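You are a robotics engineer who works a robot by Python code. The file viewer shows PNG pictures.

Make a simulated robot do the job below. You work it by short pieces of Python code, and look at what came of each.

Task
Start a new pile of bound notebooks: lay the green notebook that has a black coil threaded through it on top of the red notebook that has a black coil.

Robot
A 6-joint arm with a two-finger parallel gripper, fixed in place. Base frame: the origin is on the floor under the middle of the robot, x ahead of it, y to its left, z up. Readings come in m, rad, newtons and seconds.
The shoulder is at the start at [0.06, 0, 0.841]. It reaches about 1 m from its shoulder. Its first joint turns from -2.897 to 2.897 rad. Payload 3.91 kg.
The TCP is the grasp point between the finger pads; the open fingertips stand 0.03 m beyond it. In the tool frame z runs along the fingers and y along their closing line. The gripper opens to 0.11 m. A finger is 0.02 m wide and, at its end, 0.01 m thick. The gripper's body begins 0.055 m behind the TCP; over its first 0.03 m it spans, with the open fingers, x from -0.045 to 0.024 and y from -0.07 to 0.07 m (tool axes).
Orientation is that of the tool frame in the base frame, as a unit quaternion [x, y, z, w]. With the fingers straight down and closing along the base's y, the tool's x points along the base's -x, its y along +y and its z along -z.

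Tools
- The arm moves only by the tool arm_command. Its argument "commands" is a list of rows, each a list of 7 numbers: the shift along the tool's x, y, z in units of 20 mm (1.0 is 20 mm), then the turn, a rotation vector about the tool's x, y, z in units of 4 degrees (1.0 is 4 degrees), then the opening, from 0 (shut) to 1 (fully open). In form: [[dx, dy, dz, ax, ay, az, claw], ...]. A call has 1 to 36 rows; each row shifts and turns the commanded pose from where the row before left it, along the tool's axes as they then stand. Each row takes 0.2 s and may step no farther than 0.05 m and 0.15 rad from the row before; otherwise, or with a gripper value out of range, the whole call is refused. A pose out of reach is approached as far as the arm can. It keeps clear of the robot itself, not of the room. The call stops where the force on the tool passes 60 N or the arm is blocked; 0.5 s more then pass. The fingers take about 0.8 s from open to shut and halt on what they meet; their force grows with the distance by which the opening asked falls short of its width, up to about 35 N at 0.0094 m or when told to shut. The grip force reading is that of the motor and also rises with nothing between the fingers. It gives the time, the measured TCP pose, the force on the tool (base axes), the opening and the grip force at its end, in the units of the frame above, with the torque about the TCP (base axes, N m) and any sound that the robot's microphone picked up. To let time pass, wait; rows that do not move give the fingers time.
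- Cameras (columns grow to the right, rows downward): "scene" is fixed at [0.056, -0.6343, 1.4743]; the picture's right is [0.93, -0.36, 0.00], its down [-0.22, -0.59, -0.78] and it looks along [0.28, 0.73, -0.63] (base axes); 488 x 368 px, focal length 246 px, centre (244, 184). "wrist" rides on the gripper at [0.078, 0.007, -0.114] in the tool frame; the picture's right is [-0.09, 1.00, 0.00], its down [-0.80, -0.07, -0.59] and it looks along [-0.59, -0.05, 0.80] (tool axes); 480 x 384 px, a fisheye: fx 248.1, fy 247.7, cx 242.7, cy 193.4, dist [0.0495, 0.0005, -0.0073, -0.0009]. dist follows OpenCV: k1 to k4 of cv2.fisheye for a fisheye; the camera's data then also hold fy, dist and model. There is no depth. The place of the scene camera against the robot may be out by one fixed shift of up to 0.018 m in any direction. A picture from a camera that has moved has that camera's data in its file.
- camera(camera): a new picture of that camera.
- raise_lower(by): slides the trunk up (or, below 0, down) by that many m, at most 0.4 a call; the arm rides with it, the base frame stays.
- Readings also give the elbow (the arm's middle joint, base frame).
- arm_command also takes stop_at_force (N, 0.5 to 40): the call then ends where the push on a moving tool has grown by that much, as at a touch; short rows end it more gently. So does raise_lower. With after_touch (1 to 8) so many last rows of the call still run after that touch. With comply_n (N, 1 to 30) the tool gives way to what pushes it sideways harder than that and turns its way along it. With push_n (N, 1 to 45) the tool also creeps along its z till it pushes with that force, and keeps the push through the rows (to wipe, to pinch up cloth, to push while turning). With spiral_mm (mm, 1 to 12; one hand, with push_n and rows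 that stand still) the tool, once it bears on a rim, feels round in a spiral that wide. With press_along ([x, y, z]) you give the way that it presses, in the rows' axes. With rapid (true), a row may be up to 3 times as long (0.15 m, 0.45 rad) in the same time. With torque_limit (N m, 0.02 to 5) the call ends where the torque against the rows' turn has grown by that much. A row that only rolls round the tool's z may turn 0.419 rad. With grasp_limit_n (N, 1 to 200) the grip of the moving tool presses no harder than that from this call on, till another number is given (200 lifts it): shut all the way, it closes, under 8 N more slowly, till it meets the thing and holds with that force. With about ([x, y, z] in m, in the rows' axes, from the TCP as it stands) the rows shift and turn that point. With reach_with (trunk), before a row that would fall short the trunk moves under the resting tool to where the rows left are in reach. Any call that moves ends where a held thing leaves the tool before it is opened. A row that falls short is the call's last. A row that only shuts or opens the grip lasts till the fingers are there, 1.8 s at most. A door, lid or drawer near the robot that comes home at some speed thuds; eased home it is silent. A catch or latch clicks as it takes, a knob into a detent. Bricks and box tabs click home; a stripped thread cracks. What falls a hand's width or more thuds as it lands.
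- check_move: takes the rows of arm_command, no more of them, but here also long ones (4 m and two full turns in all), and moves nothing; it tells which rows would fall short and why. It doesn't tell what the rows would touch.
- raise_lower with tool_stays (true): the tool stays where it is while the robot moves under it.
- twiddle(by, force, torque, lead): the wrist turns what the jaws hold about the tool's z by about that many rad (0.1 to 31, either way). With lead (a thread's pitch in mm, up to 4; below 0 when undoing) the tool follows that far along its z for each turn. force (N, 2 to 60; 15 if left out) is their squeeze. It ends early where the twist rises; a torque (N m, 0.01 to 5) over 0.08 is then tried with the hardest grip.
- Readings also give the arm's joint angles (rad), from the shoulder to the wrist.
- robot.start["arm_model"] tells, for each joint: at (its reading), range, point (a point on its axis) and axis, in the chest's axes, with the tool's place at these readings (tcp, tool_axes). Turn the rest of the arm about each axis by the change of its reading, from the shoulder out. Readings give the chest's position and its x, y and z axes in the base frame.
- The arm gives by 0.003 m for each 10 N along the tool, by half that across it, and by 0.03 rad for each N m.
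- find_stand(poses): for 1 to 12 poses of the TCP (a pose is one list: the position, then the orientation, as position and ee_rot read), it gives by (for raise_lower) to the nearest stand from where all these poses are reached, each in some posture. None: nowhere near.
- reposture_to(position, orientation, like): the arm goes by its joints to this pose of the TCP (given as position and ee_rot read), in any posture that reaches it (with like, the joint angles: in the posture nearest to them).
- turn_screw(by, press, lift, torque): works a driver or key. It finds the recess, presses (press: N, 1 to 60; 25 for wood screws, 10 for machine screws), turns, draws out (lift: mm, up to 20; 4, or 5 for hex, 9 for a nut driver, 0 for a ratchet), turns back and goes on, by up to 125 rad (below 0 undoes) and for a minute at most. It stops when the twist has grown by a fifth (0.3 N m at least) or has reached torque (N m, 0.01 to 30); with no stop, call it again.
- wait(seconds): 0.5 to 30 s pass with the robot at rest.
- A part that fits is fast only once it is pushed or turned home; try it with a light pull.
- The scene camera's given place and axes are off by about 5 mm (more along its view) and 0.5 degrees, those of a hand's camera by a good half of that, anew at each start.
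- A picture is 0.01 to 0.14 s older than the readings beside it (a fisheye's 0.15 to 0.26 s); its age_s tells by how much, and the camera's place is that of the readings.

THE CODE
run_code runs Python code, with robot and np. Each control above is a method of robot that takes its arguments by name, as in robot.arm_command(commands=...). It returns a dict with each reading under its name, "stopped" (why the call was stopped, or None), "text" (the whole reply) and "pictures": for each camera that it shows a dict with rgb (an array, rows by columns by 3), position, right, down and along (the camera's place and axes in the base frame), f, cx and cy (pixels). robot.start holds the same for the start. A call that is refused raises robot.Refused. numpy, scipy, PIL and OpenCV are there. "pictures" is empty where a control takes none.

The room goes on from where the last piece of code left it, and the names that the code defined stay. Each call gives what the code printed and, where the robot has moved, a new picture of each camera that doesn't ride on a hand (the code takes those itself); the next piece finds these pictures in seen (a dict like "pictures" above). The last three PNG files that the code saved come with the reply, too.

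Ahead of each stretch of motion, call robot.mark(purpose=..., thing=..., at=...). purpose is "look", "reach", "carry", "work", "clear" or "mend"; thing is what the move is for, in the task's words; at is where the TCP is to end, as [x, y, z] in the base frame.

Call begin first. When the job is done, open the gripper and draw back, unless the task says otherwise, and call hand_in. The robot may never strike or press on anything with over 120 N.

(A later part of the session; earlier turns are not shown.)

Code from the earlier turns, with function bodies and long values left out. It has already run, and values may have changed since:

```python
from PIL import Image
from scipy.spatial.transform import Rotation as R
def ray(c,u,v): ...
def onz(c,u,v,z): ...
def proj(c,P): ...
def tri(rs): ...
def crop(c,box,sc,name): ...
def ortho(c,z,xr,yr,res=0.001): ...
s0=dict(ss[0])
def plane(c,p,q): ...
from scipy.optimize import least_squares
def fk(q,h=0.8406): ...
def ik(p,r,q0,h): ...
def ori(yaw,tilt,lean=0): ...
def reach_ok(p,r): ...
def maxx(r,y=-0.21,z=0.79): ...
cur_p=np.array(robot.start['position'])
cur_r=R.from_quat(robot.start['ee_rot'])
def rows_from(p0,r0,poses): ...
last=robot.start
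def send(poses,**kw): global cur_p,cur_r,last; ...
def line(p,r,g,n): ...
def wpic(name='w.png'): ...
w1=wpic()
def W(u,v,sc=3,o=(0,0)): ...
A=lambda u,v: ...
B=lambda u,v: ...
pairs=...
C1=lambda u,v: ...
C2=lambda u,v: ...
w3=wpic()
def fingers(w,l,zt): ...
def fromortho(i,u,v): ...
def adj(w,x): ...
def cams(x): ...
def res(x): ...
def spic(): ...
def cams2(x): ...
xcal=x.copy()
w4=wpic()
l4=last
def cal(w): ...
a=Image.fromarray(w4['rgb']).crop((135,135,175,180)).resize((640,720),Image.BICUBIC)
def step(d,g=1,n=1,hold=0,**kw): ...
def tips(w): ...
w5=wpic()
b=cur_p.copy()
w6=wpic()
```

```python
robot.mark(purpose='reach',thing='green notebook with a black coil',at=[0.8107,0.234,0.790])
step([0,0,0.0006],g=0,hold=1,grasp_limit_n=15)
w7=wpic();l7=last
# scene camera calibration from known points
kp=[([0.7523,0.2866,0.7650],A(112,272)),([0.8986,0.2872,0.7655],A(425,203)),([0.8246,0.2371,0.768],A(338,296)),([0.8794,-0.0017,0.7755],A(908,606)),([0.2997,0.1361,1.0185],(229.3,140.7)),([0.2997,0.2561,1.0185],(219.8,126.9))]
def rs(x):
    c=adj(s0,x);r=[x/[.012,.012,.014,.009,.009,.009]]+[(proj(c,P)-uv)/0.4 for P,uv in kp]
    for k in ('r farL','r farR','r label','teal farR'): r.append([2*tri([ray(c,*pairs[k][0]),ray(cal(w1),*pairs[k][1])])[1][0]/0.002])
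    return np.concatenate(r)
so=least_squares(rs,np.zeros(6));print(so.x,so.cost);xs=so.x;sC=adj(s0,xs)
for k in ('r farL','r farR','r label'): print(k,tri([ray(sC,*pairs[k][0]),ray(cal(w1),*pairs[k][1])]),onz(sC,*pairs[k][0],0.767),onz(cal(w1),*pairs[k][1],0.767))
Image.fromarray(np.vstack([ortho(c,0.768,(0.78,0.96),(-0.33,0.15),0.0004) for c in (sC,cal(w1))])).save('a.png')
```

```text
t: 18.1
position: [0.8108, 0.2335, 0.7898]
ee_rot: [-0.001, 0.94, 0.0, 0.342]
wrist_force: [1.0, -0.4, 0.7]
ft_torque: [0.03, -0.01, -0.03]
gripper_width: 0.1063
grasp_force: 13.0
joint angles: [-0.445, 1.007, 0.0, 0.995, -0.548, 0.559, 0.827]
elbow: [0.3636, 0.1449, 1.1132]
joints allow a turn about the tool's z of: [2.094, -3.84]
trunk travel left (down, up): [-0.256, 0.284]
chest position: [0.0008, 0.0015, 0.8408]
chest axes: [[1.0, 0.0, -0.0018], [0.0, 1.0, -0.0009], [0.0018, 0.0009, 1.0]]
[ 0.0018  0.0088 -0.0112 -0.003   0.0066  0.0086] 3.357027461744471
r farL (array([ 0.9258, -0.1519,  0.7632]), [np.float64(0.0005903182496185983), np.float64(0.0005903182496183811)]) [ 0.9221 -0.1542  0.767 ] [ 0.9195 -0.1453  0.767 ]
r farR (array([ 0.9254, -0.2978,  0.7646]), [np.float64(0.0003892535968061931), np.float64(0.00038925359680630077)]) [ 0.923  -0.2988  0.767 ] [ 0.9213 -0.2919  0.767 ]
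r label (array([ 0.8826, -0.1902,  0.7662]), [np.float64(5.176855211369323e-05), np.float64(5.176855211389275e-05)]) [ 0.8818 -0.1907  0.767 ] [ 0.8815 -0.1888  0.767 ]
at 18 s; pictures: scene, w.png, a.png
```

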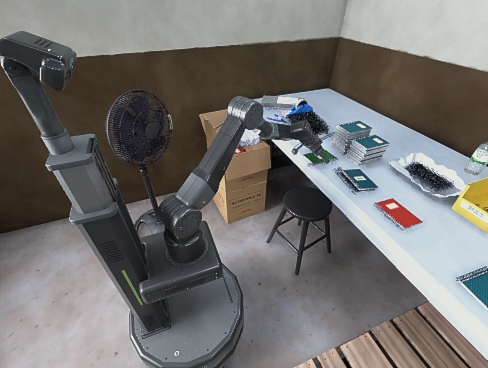

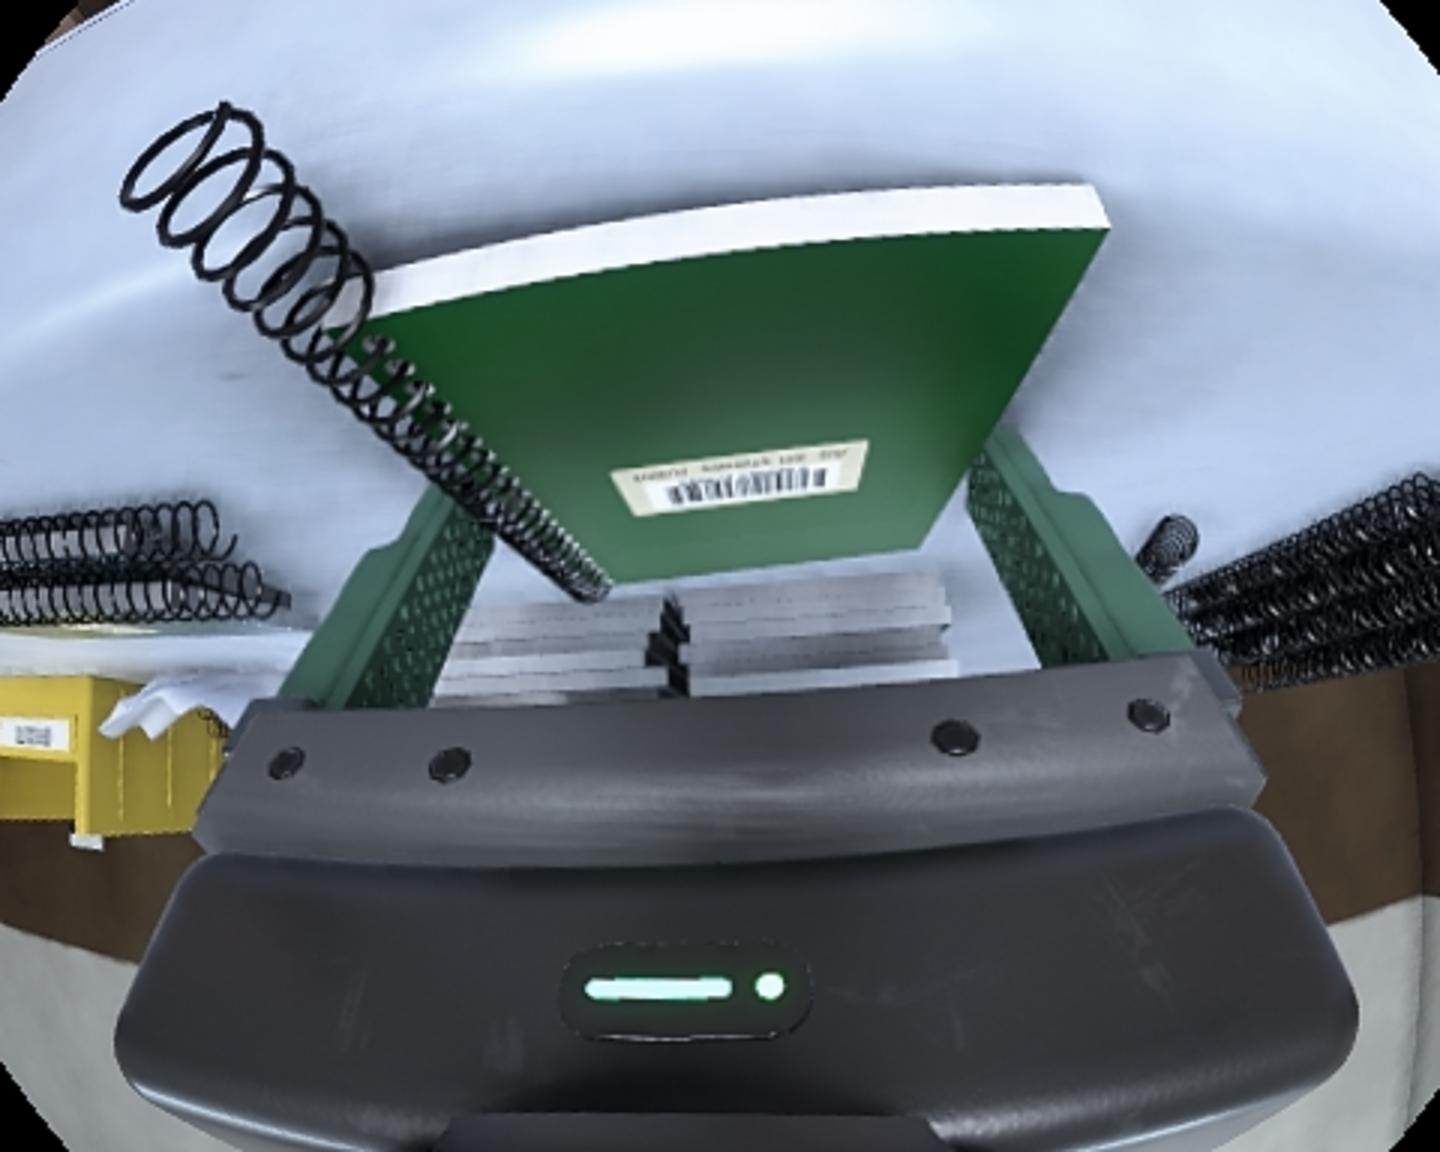

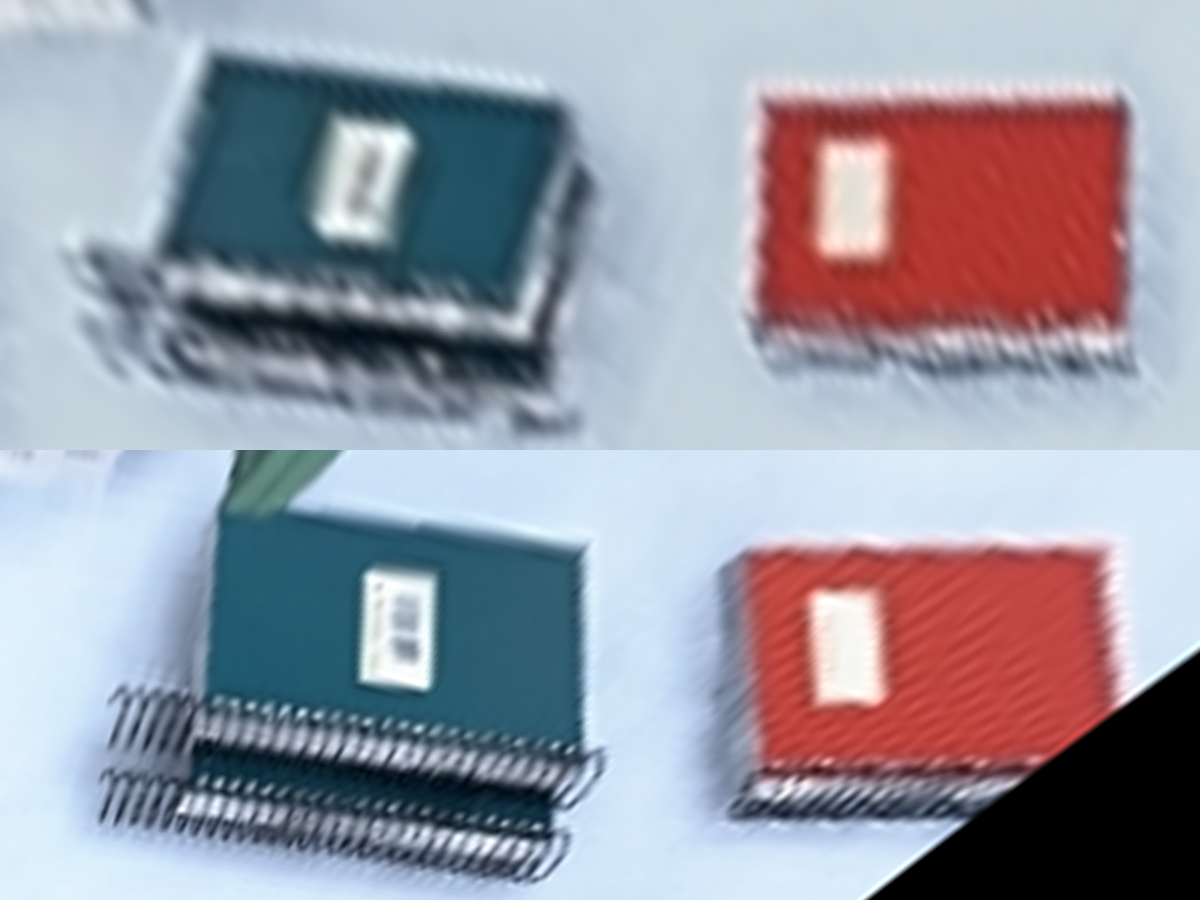

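```python
Rg=ori(0,40)
off=Rg.inv().apply(np.array([0.8255,0.2377,0.765])-np.array(l7['position']))
Rp=ori(-87.5,40,0.7)
Pp=np.array([0.8605,-0.2255,0.765+0.011])-Rp.apply(off)-[0.002,0,0.001]
print(Pp,ik(Pp,Rp,[0,1,0,1.,-0.5,1,1],0.9606))
robot.mark(purpose='carry',thing='green notebook with a black coil',at=[float(v) for v in Pp])
z0=last['position'][2]
last=robot.raise_lower(by=0.11);print(last['text'])
cur_p=cur_p+[0,0,0.11]
w8=wpic()
```

```text
[ 0.8534 -0.211   0.7997] (array([ 0.0374,  1.5892,  0.    ,  0.0878, -0.7039,  1.4281,  1.5852]), np.float64(3.062816623943404e-08))
t: 20.1
position: [0.8106, 0.2359, 0.8975]
ee_rot: [-0.001, 0.94, -0.001, 0.342]
wrist_force: [0.5, 0.3, -0.9]
ft_torque: [-0.01, -0.01, -0.01]
gripper_width: 0.1065
grasp_force: 12.9
joint angles: [-0.445, 1.011, 0.0, 0.991, -0.546, 0.56, 0.824]
elbow: [0.3656, 0.1443, 1.2212]
trunk travel left (down, up): [-0.366, 0.174]
chest position: [0.0018, 0.0017, 0.9499]
chest axes: [[1.0, 0.0, -0.0019], [0.0, 1.0, -0.001], [0.0019, 0.001, 1.0]]
at 20 s; pictures: scene, w.png
```

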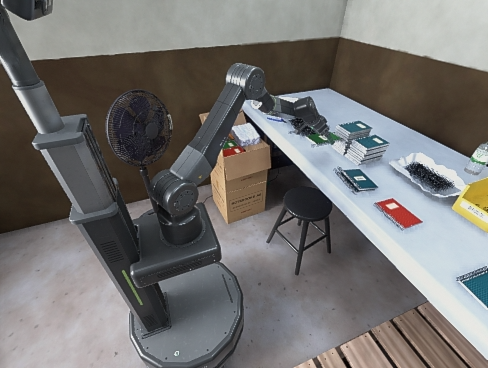

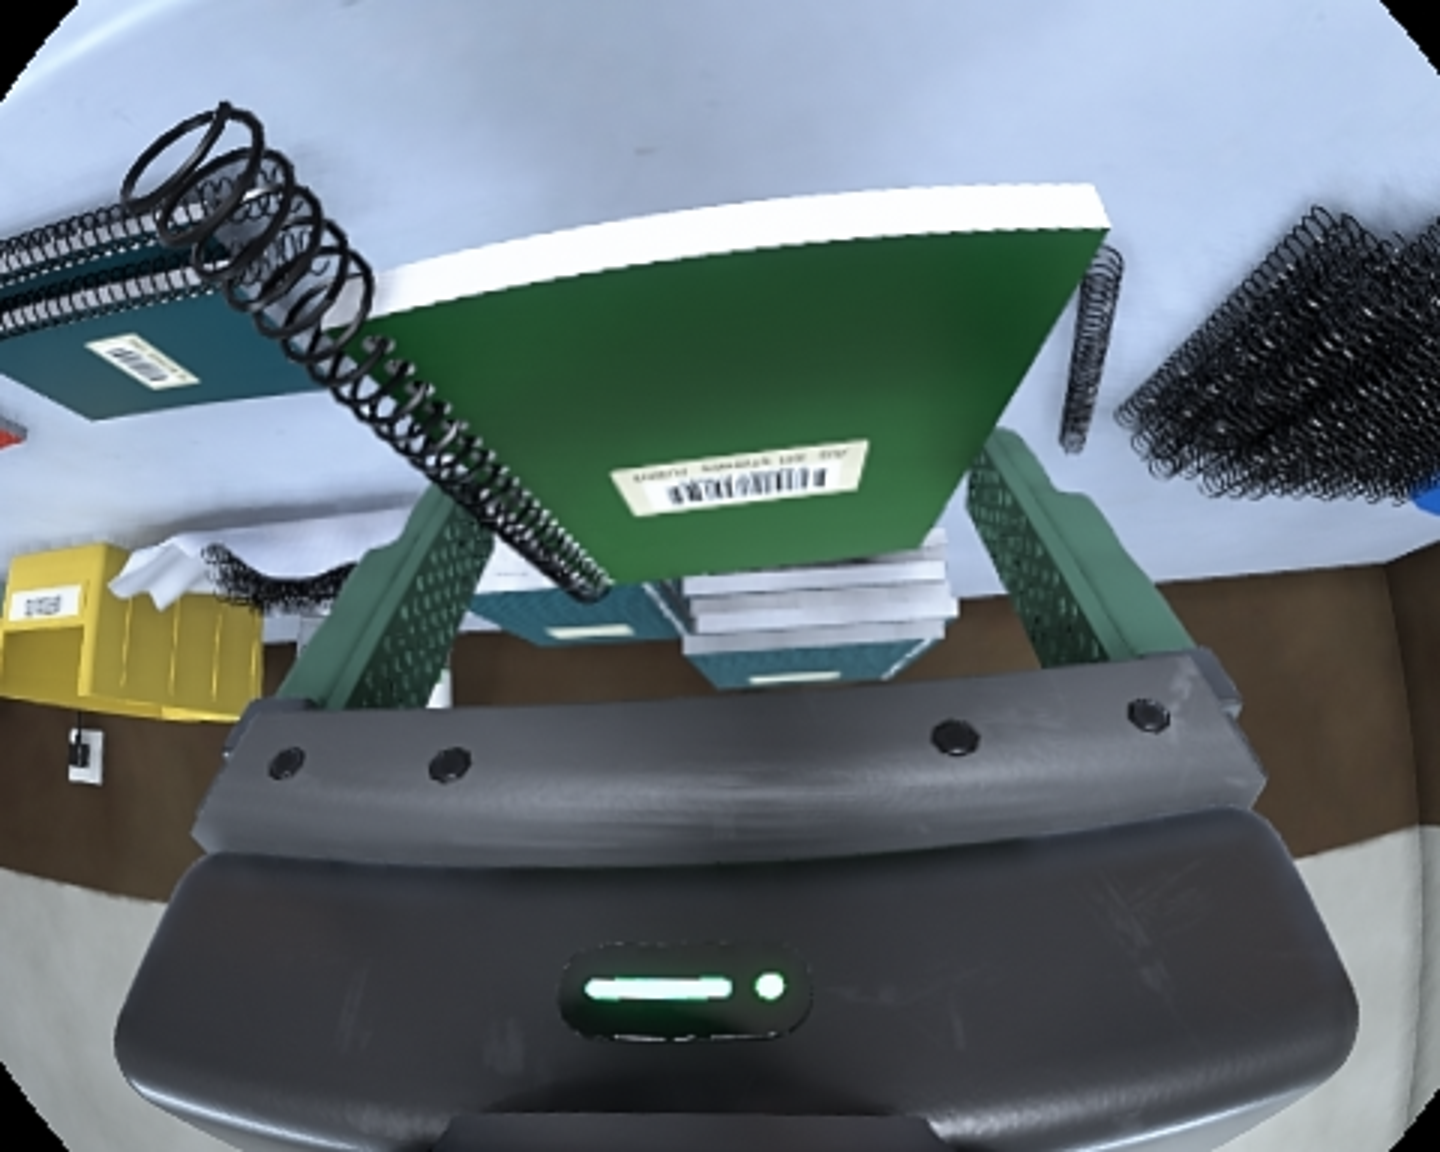

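```python
Rp=ori(-86.5,40,1.0)
Pp=np.array([0.8605,-0.2255,0.776])-Rp.apply(off)-[0.002,0,0.001]
Pa=Pp+[-0.004,0.004,0.04]
path=line(Pa,Rp,0,20)
q=last['joint angles']
for p,r,g in path[1::2]+[(Pp,Rp,0)]:
    q,e=ik(p,r,q,0.95);print(p,q,round(e,5))
ck=robot.check_move(commands=rows_from(cur_p,cur_r,path+[(Pp,Rp,0)]))['text'];print(ck)
if ck.startswith('every row'):
    send(path);w9=wpic();l9=last;s9=spic();crop(s9,(330,150,450,250),10,'a.png')
```

```text
[0.8127 0.2066 0.8951] [-0.4204  1.0138  0.      1.0038 -0.608   0.5863  0.9396] 0.0
[0.8161 0.1677 0.8899] [-0.3815  1.0182  0.      1.0232 -0.6869  0.6167  1.0855] 0.0
[0.8202 0.1209 0.8836] [-0.3335  1.0315  0.      1.0247 -0.7502  0.6694  1.2289] 0.0
[0.8248 0.0687 0.8766] [-0.2789  1.0565  0.      0.9997 -0.7864  0.7435  1.3523] 0.0
[0.8296 0.0139 0.8693] [-0.2201  1.0949  0.      0.9432 -0.7958  0.8353  1.4494] 0.0
[ 0.8344 -0.0409  0.862 ] [-0.1596  1.1471  0.      0.8536 -0.7854  0.9407  1.5206] 0.0
[ 0.839  -0.0931  0.855 ] [-0.1005  1.2126  0.      0.7315 -0.7642  1.0558  1.5682] 0.0
[ 0.8431 -0.1399  0.8487] [-0.0463  1.29    0.      0.5794 -0.74    1.1767  1.594 ] 0.0
[ 0.8465 -0.1788  0.8435] [-0.0006  1.3775  0.      0.4016 -0.7188  1.2988  1.5979] 0.0
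[ 0.849  -0.2071  0.8397] [ 0.0329  1.4718  0.      0.2044 -0.7043  1.4163  1.5782] 0.0
[ 0.853  -0.2111  0.7997] [ 0.038   1.5452  0.      0.1559 -0.7069  1.3941  1.5907] 0.0
every row is in reach
t: 26.7
position: [0.8496, -0.2086, 0.8397]
ee_rot: [0.644, 0.684, -0.225, 0.258]
wrist_force: [-0.2, 0.6, -1.8]
ft_torque: [-0.01, -0.02, -0.01]
gripper_width: 0.1066
grasp_force: 12.7
joint angles: [0.037, 1.45, 0.0, 0.248, -0.705, 1.386, 1.59]
elbow: [0.4791, -0.0158, 1.0518]
joints allow a turn about the tool's z of: [1.396, -4.538]
trunk travel left (down, up): [-0.366, 0.174]
chest position: [0.002, -0.0005, 0.9501]
chest axes: [[1.0, 0.0, -0.0025], [0.0, 1.0, 0.0003], [0.0025, -0.0003, 1.0]]
at 27 s; pictures: scene, w.png, a.png
```

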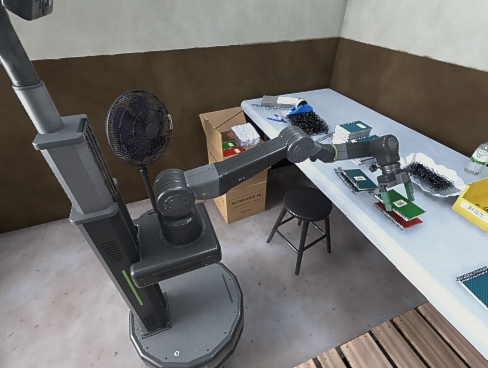

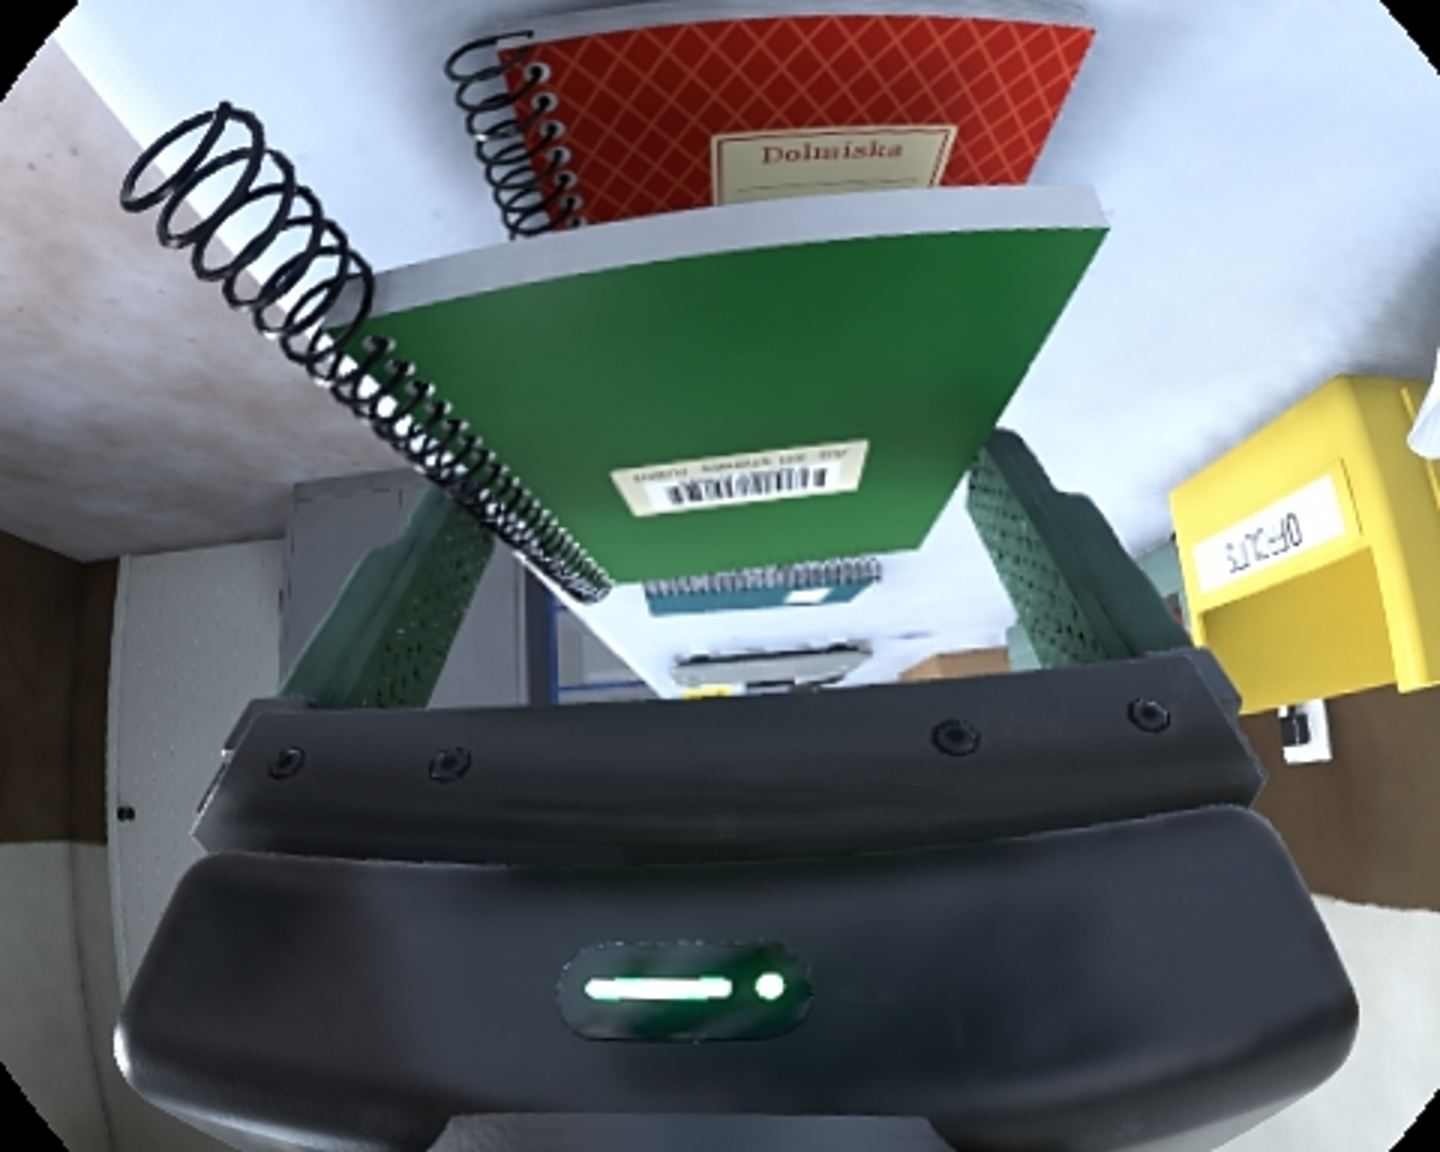

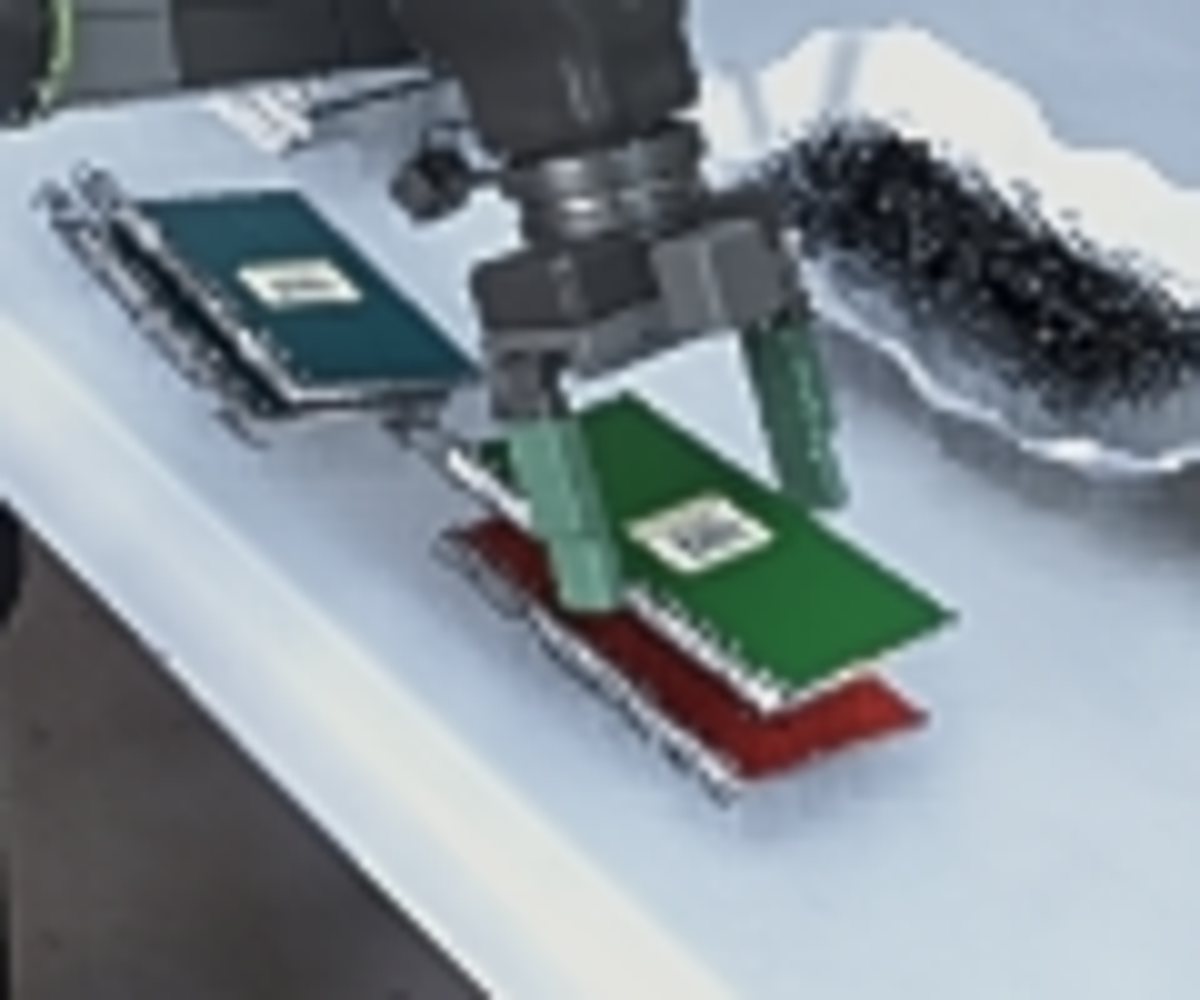

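```python
c9=cal(w9)
print('red corner',onz(c9,*W(1096,28),0.7655),'spine',onz(c9,*W(497,50),0.770),'edge',onz(c9,*W(1027,183),0.7655),'coil outer',onz(c9,*W(445,70),0.770),onz(c9,*W(505,222),0.770))
r7=R.from_quat(l7['ee_rot']);p7=np.array(l7['position']);c7=cal(w7)
G=np.array([onz(c7,*W(1110,228),0.7655),onz(c7,*W(328,330),0.770),onz(c7,*W(918,548),0.7655)]);print(G)
Gl=r7.inv().apply(G-p7)
print(np.array(l9['position'])+R.from_quat(l9['ee_rot']).apply(Gl))
print(Pp+(np.array(l9['position'])-Pa)+Rp.apply(Gl))
```

```text
red corner [ 0.9211 -0.1526  0.7655] spine [ 0.8222 -0.1534  0.77  ] edge [ 0.9221 -0.1946  0.7655] coil outer [ 0.8131 -0.1555  0.77  ] [ 0.8136 -0.1947  0.77  ]
[[0.7497 0.2867 0.7655]
 [0.7505 0.1883 0.77  ]
 [0.8964 0.2878 0.7655]]
[[ 0.8991 -0.144   0.8167]
 [ 0.8009 -0.1515  0.8187]
 [ 0.9101 -0.2903  0.8168]]
[[ 0.9035 -0.1484  0.7763]
 [ 0.8052 -0.1551  0.779 ]
 [ 0.9133 -0.2948  0.7765]]
at 27 s; pictures: none, as the robot has not moved
```

```python
Pq=Pp+[0.001,-0.003,0]
robot.mark(purpose='carry',thing='green notebook with a black coil',at=[float(v) for v in Pq])
path=line(Pq+[0,0,0.006],Rp,0,6)+[(Pq+[0,0,d],Rp,0) for d in (0.0045,0.003,0.002,0.001,0,-0.001,-0.002,-0.003,-0.004)]
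ck=robot.check_move(commands=rows_from(cur_p,cur_r,path))['text'];print(ck)
if ck.startswith('every row'):
    send(path,stop_at_force=2.5);w10=wpic();l10=last;s10=spic();crop(s10,(350,165,440,245),13,'a.png')
```

```text
every row is in reach
t: 29.9
position: [0.8557, -0.2172, 0.8065]
ee_rot: [0.647, 0.681, -0.228, 0.256]
wrist_force: [0.2, -0.1, -0.4]
ft_torque: [-0.04, 0.05, -0.03]
gripper_width: 0.1066
grasp_force: 12.8
joint angles: [0.044, 1.546, 0.0, 0.131, -0.703, 1.405, 1.576]
elbow: [0.4883, -0.0181, 1.0126]
joints allow a turn about the tool's z of: [1.396, -4.538]
trunk travel left (down, up): [-0.366, 0.174]
chest position: [0.0019, -0.0005, 0.95]
chest axes: [[1.0, 0.0, -0.0024], [0.0, 1.0, 0.0002], [0.0024, -0.0002, 1.0]]
stopped in row 8: the force on the tool changed by as much as was asked; the commanded pose now lies on the row's line, as far along as the tool got
at 31 s; pictures: scene, w.png, a.png
```

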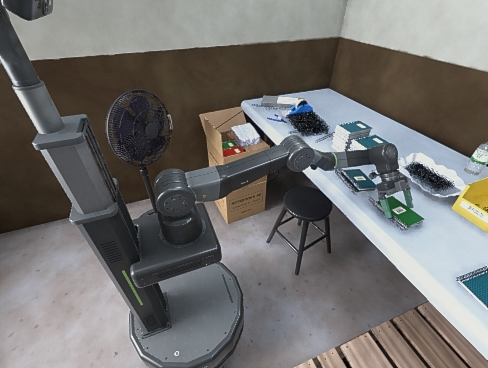

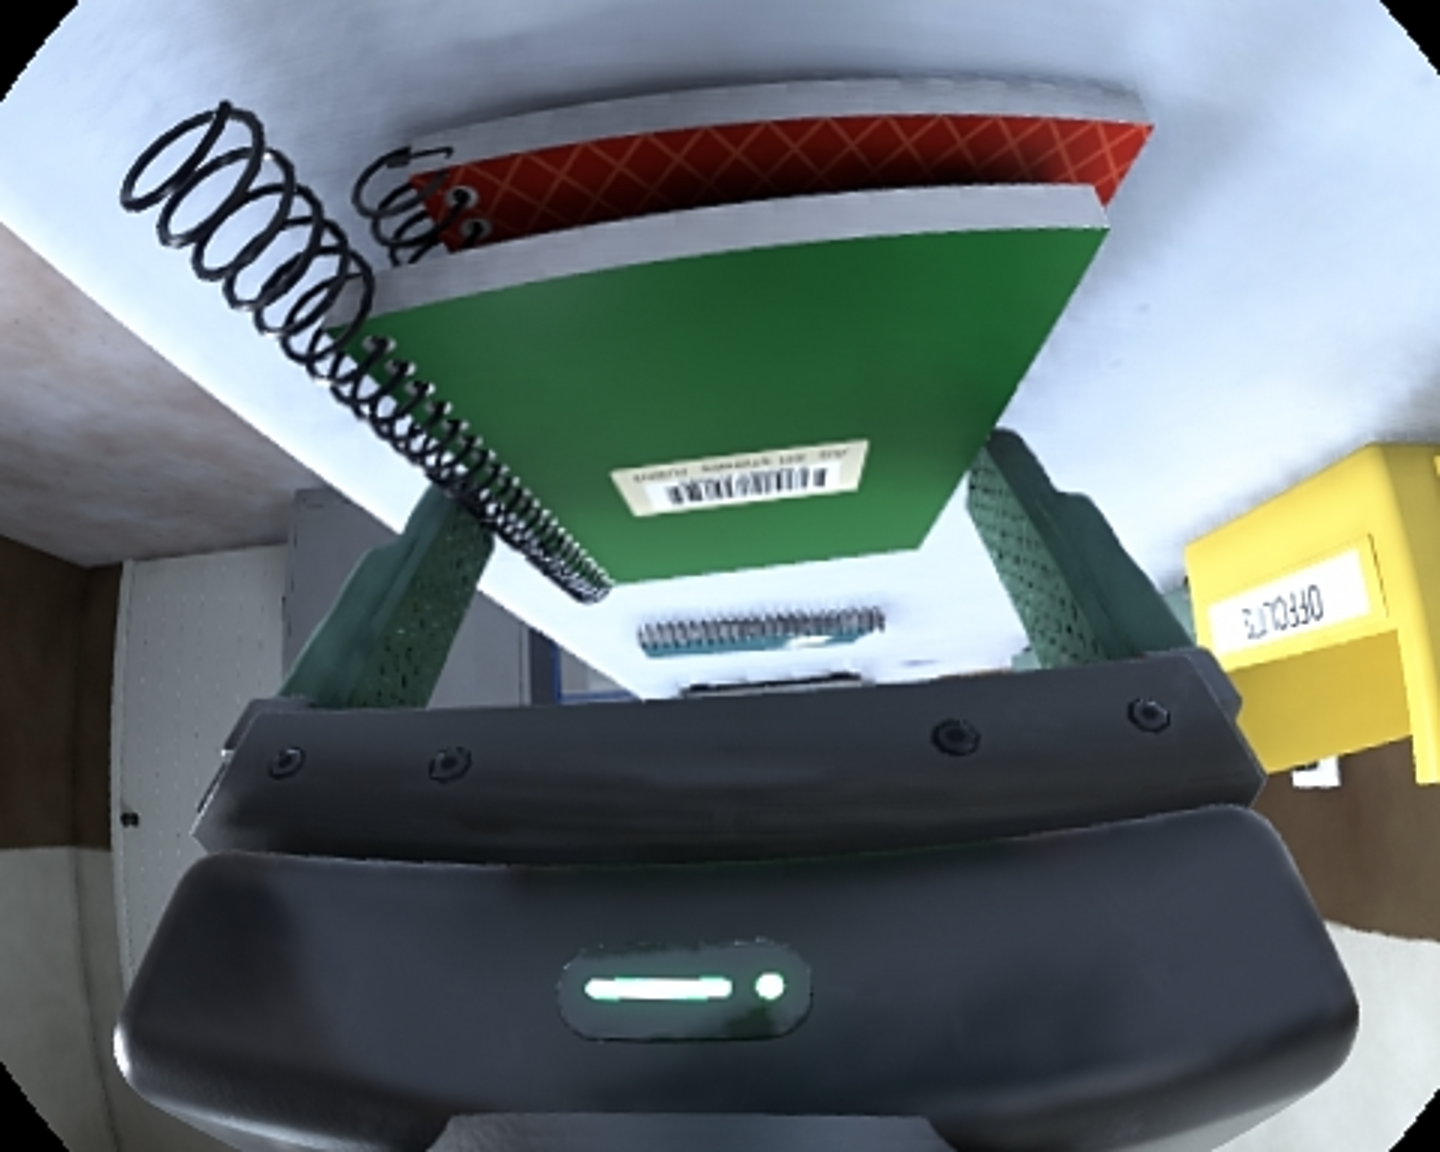

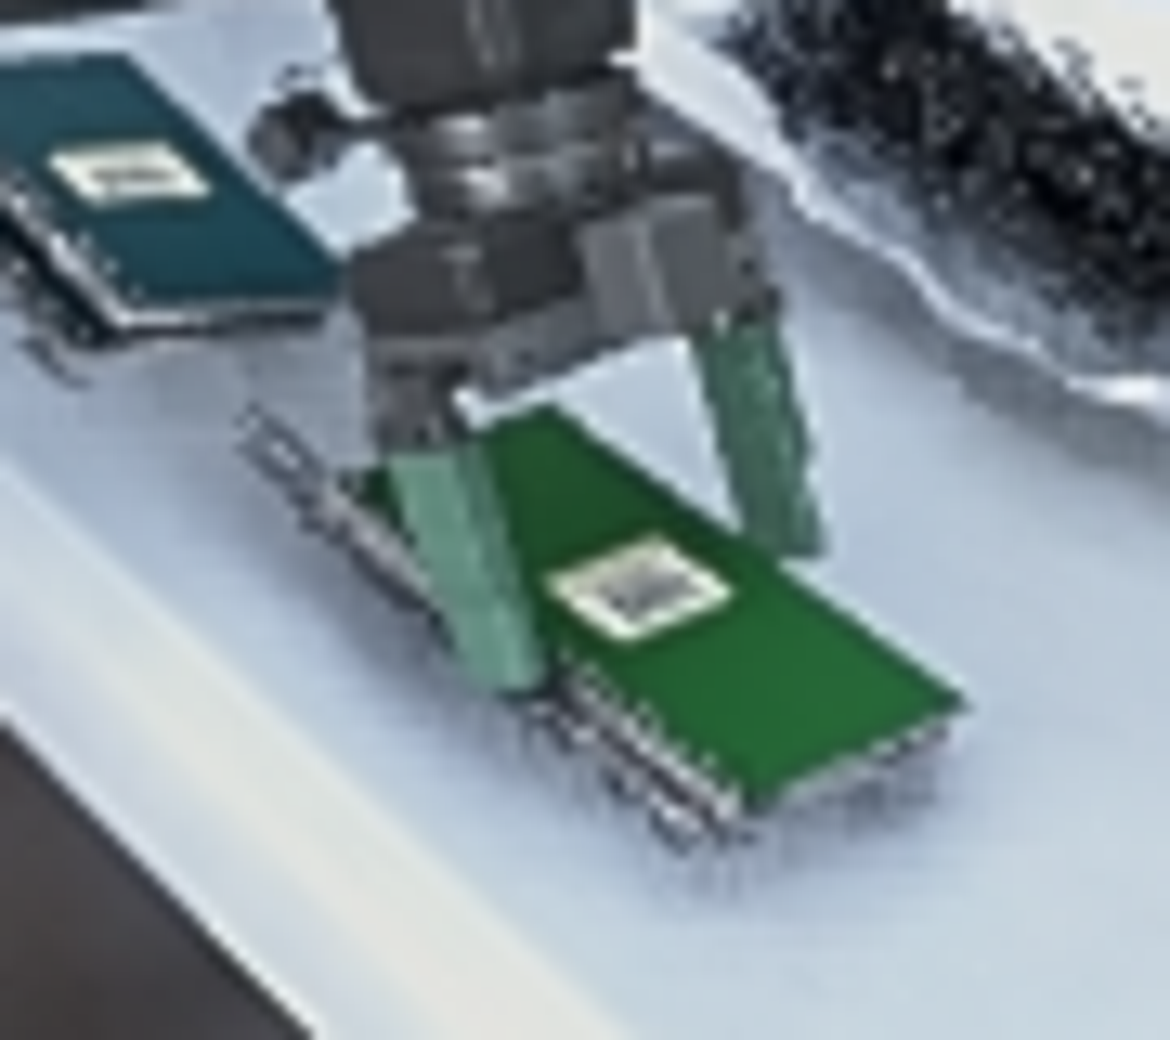

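```python
c10=cal(w10)
print(tri([ray(c9,*W(1096,28)),ray(c10,*W(1154,125))]),tri([ray(c9,*W(539,72)),ray(c10,*W(461,198))]))
print(np.array(l10['position'])+R.from_quat(l10['ee_rot']).apply(Gl))
print(robot.wait(seconds=0.6)['text'])
```

```text
(array([ 0.9238, -0.1553,  0.7615]), [np.float64(3.3305318798669857e-05), np.float64(3.3305318798649975e-05)]) (array([ 0.8279, -0.1555,  0.7737]), [np.float64(0.0009651760741004662), np.float64(0.0009651760741003421)])
[[ 0.9058 -0.1532  0.7832]
 [ 0.8075 -0.1596  0.7856]
 [ 0.9153 -0.2996  0.7835]]
t: 33.4
position: [0.8557, -0.2173, 0.8065]
ee_rot: [0.647, 0.681, -0.228, 0.256]
wrist_force: [-0.8, 0.6, 0.5]
mean force: [-0.21, 0.08, -0.06]
ft_torque: [-0.03, 0.02, -0.02]
gripper_width: 0.1066
grasp_force: 12.9
joint angles: [0.044, 1.545, 0.0, 0.131, -0.703, 1.405, 1.576]
elbow: [0.4878, -0.0194, 1.0127]
trunk travel left (down, up): [-0.366, 0.174]
chest position: [0.0019, -0.0005, 0.95]
chest axes: [[1.0, 0.0, -0.0024], [0.0, 1.0, 0.0002], [0.0024, -0.0002, 1.0]]
at 33 s; pictures: scene
```

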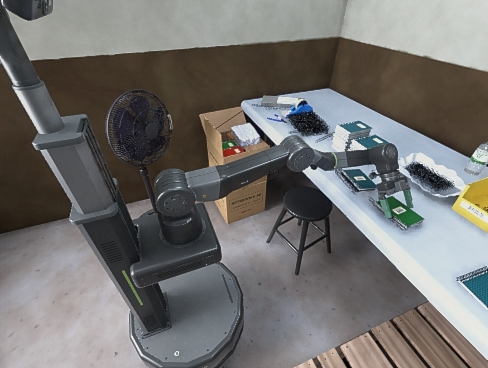

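```python
robot.mark(purpose='clear',thing='green notebook with a black coil',at=[float(v) for v in cur_p])
step([0,0,-0.0008],g=1,hold=1)
w11=wpic();l11=last;s11=spic();crop(s11,(350,165,440,245),13,'a.png')
```

```text
t: 34.9
position: [0.8558, -0.2156, 0.8054]
ee_rot: [0.647, 0.681, -0.228, 0.256]
wrist_force: [-0.6, -0.7, 0.2]
ft_torque: [0.0, 0.0, 0.01]
gripper_width: 0.1097
grasp_force: 0.0
joint angles: [0.044, 1.541, 0.0, 0.147, -0.705, 1.4, 1.581]
elbow: [0.4864, -0.0192, 1.0156]
joints allow a turn about the tool's z of: [1.396, -4.538]
trunk travel left (down, up): [-0.366, 0.174]
chest position: [0.0019, -0.0005, 0.9501]
chest axes: [[1.0, 0.0, -0.0025], [0.0, 1.0, 0.0003], [0.0025, -0.0003, 1.0]]
at 35 s; pictures: scene, w.png, a.png
```

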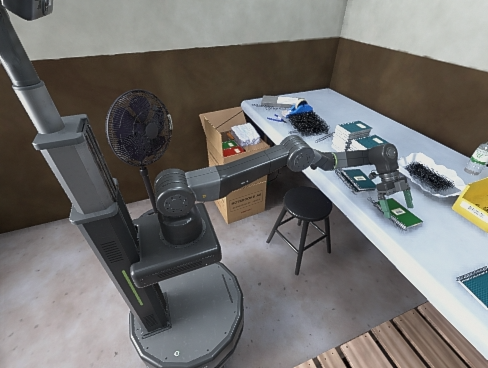

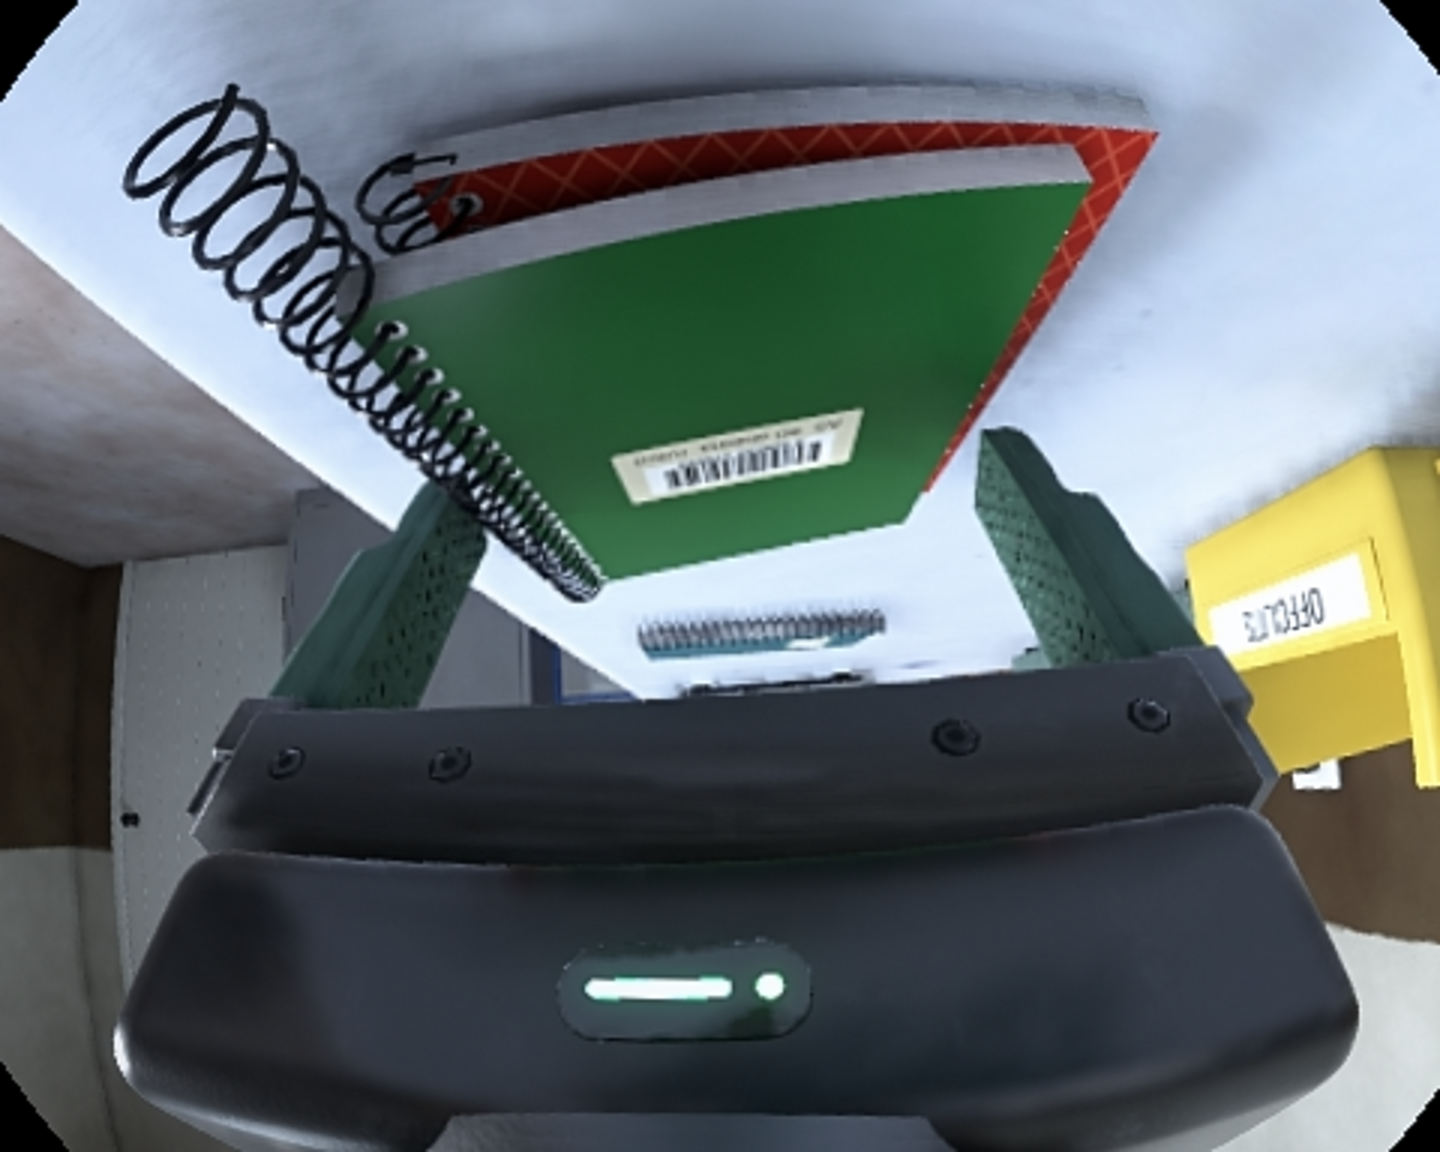

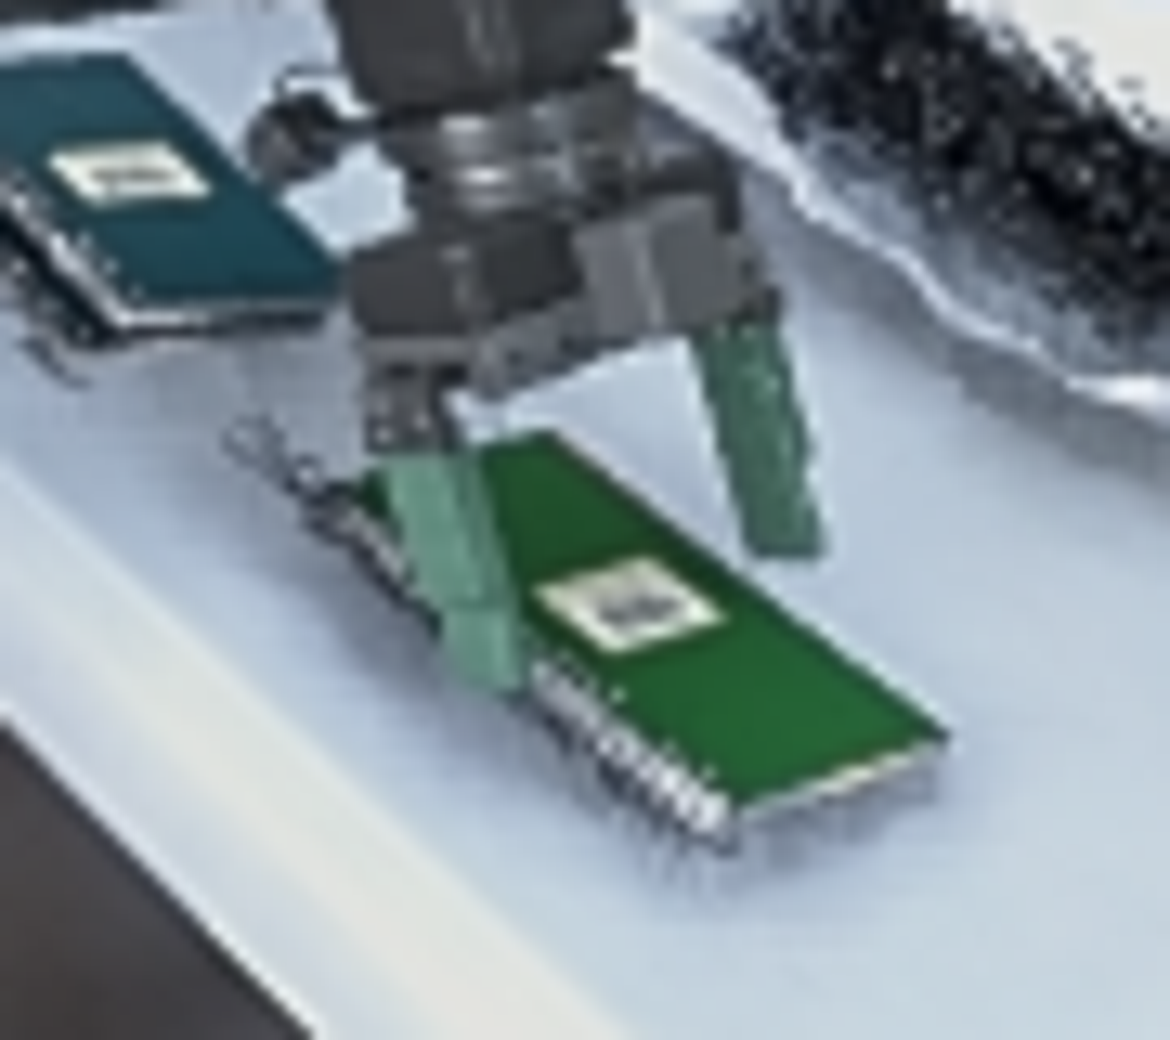

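```python
b=cur_p.copy();Pe=b+[-0.045,0.04,0.12]
robot.mark(purpose='clear',thing='green notebook with a black coil',at=[float(v) for v in Pe])
ds=[(-0.001,0,0.001),(-0.003,0,0.005),(-0.006,0.002,0.013),(-0.011,0.007,0.028),(-0.019,0.014,0.05),(-0.028,0.023,0.074),(-0.036,0.031,0.096),(-0.042,0.037,0.112),(-0.045,0.04,0.12)]
send([(b+d,cur_r,1) for d in ds])
w12=wpic();l12=last;s12=spic();crop(s12,(325,155,440,245),10,'a.png')
Image.fromarray(np.vstack([ortho(c,0.772,(0.76,0.96),(-0.36,0.12),0.0004) for c in (sC,adj(s12,xs))])).save('b.png')
```

```text
t: 37.1
position: [0.811, -0.1753, 0.9257]
ee_rot: [0.646, 0.681, -0.228, 0.257]
wrist_force: [-0.2, -0.2, 0.6]
ft_torque: [0.01, 0.02, 0.0]
gripper_width: 0.1097
grasp_force: 0.1
joint angles: [-0.007, 1.199, 0.0, 0.546, -0.712, 1.386, 1.658]
elbow: [0.4409, 0.0009, 1.1529]
joints allow a turn about the tool's z of: [1.222, -4.538]
trunk travel left (down, up): [-0.366, 0.174]
chest position: [0.0018, -0.0004, 0.95]
chest axes: [[1.0, 0.0, -0.0023], [0.0, 1.0, 0.0001], [0.0023, -0.0001, 1.0]]
at 37 s; pictures: scene, w.png, a.png, b.png
```

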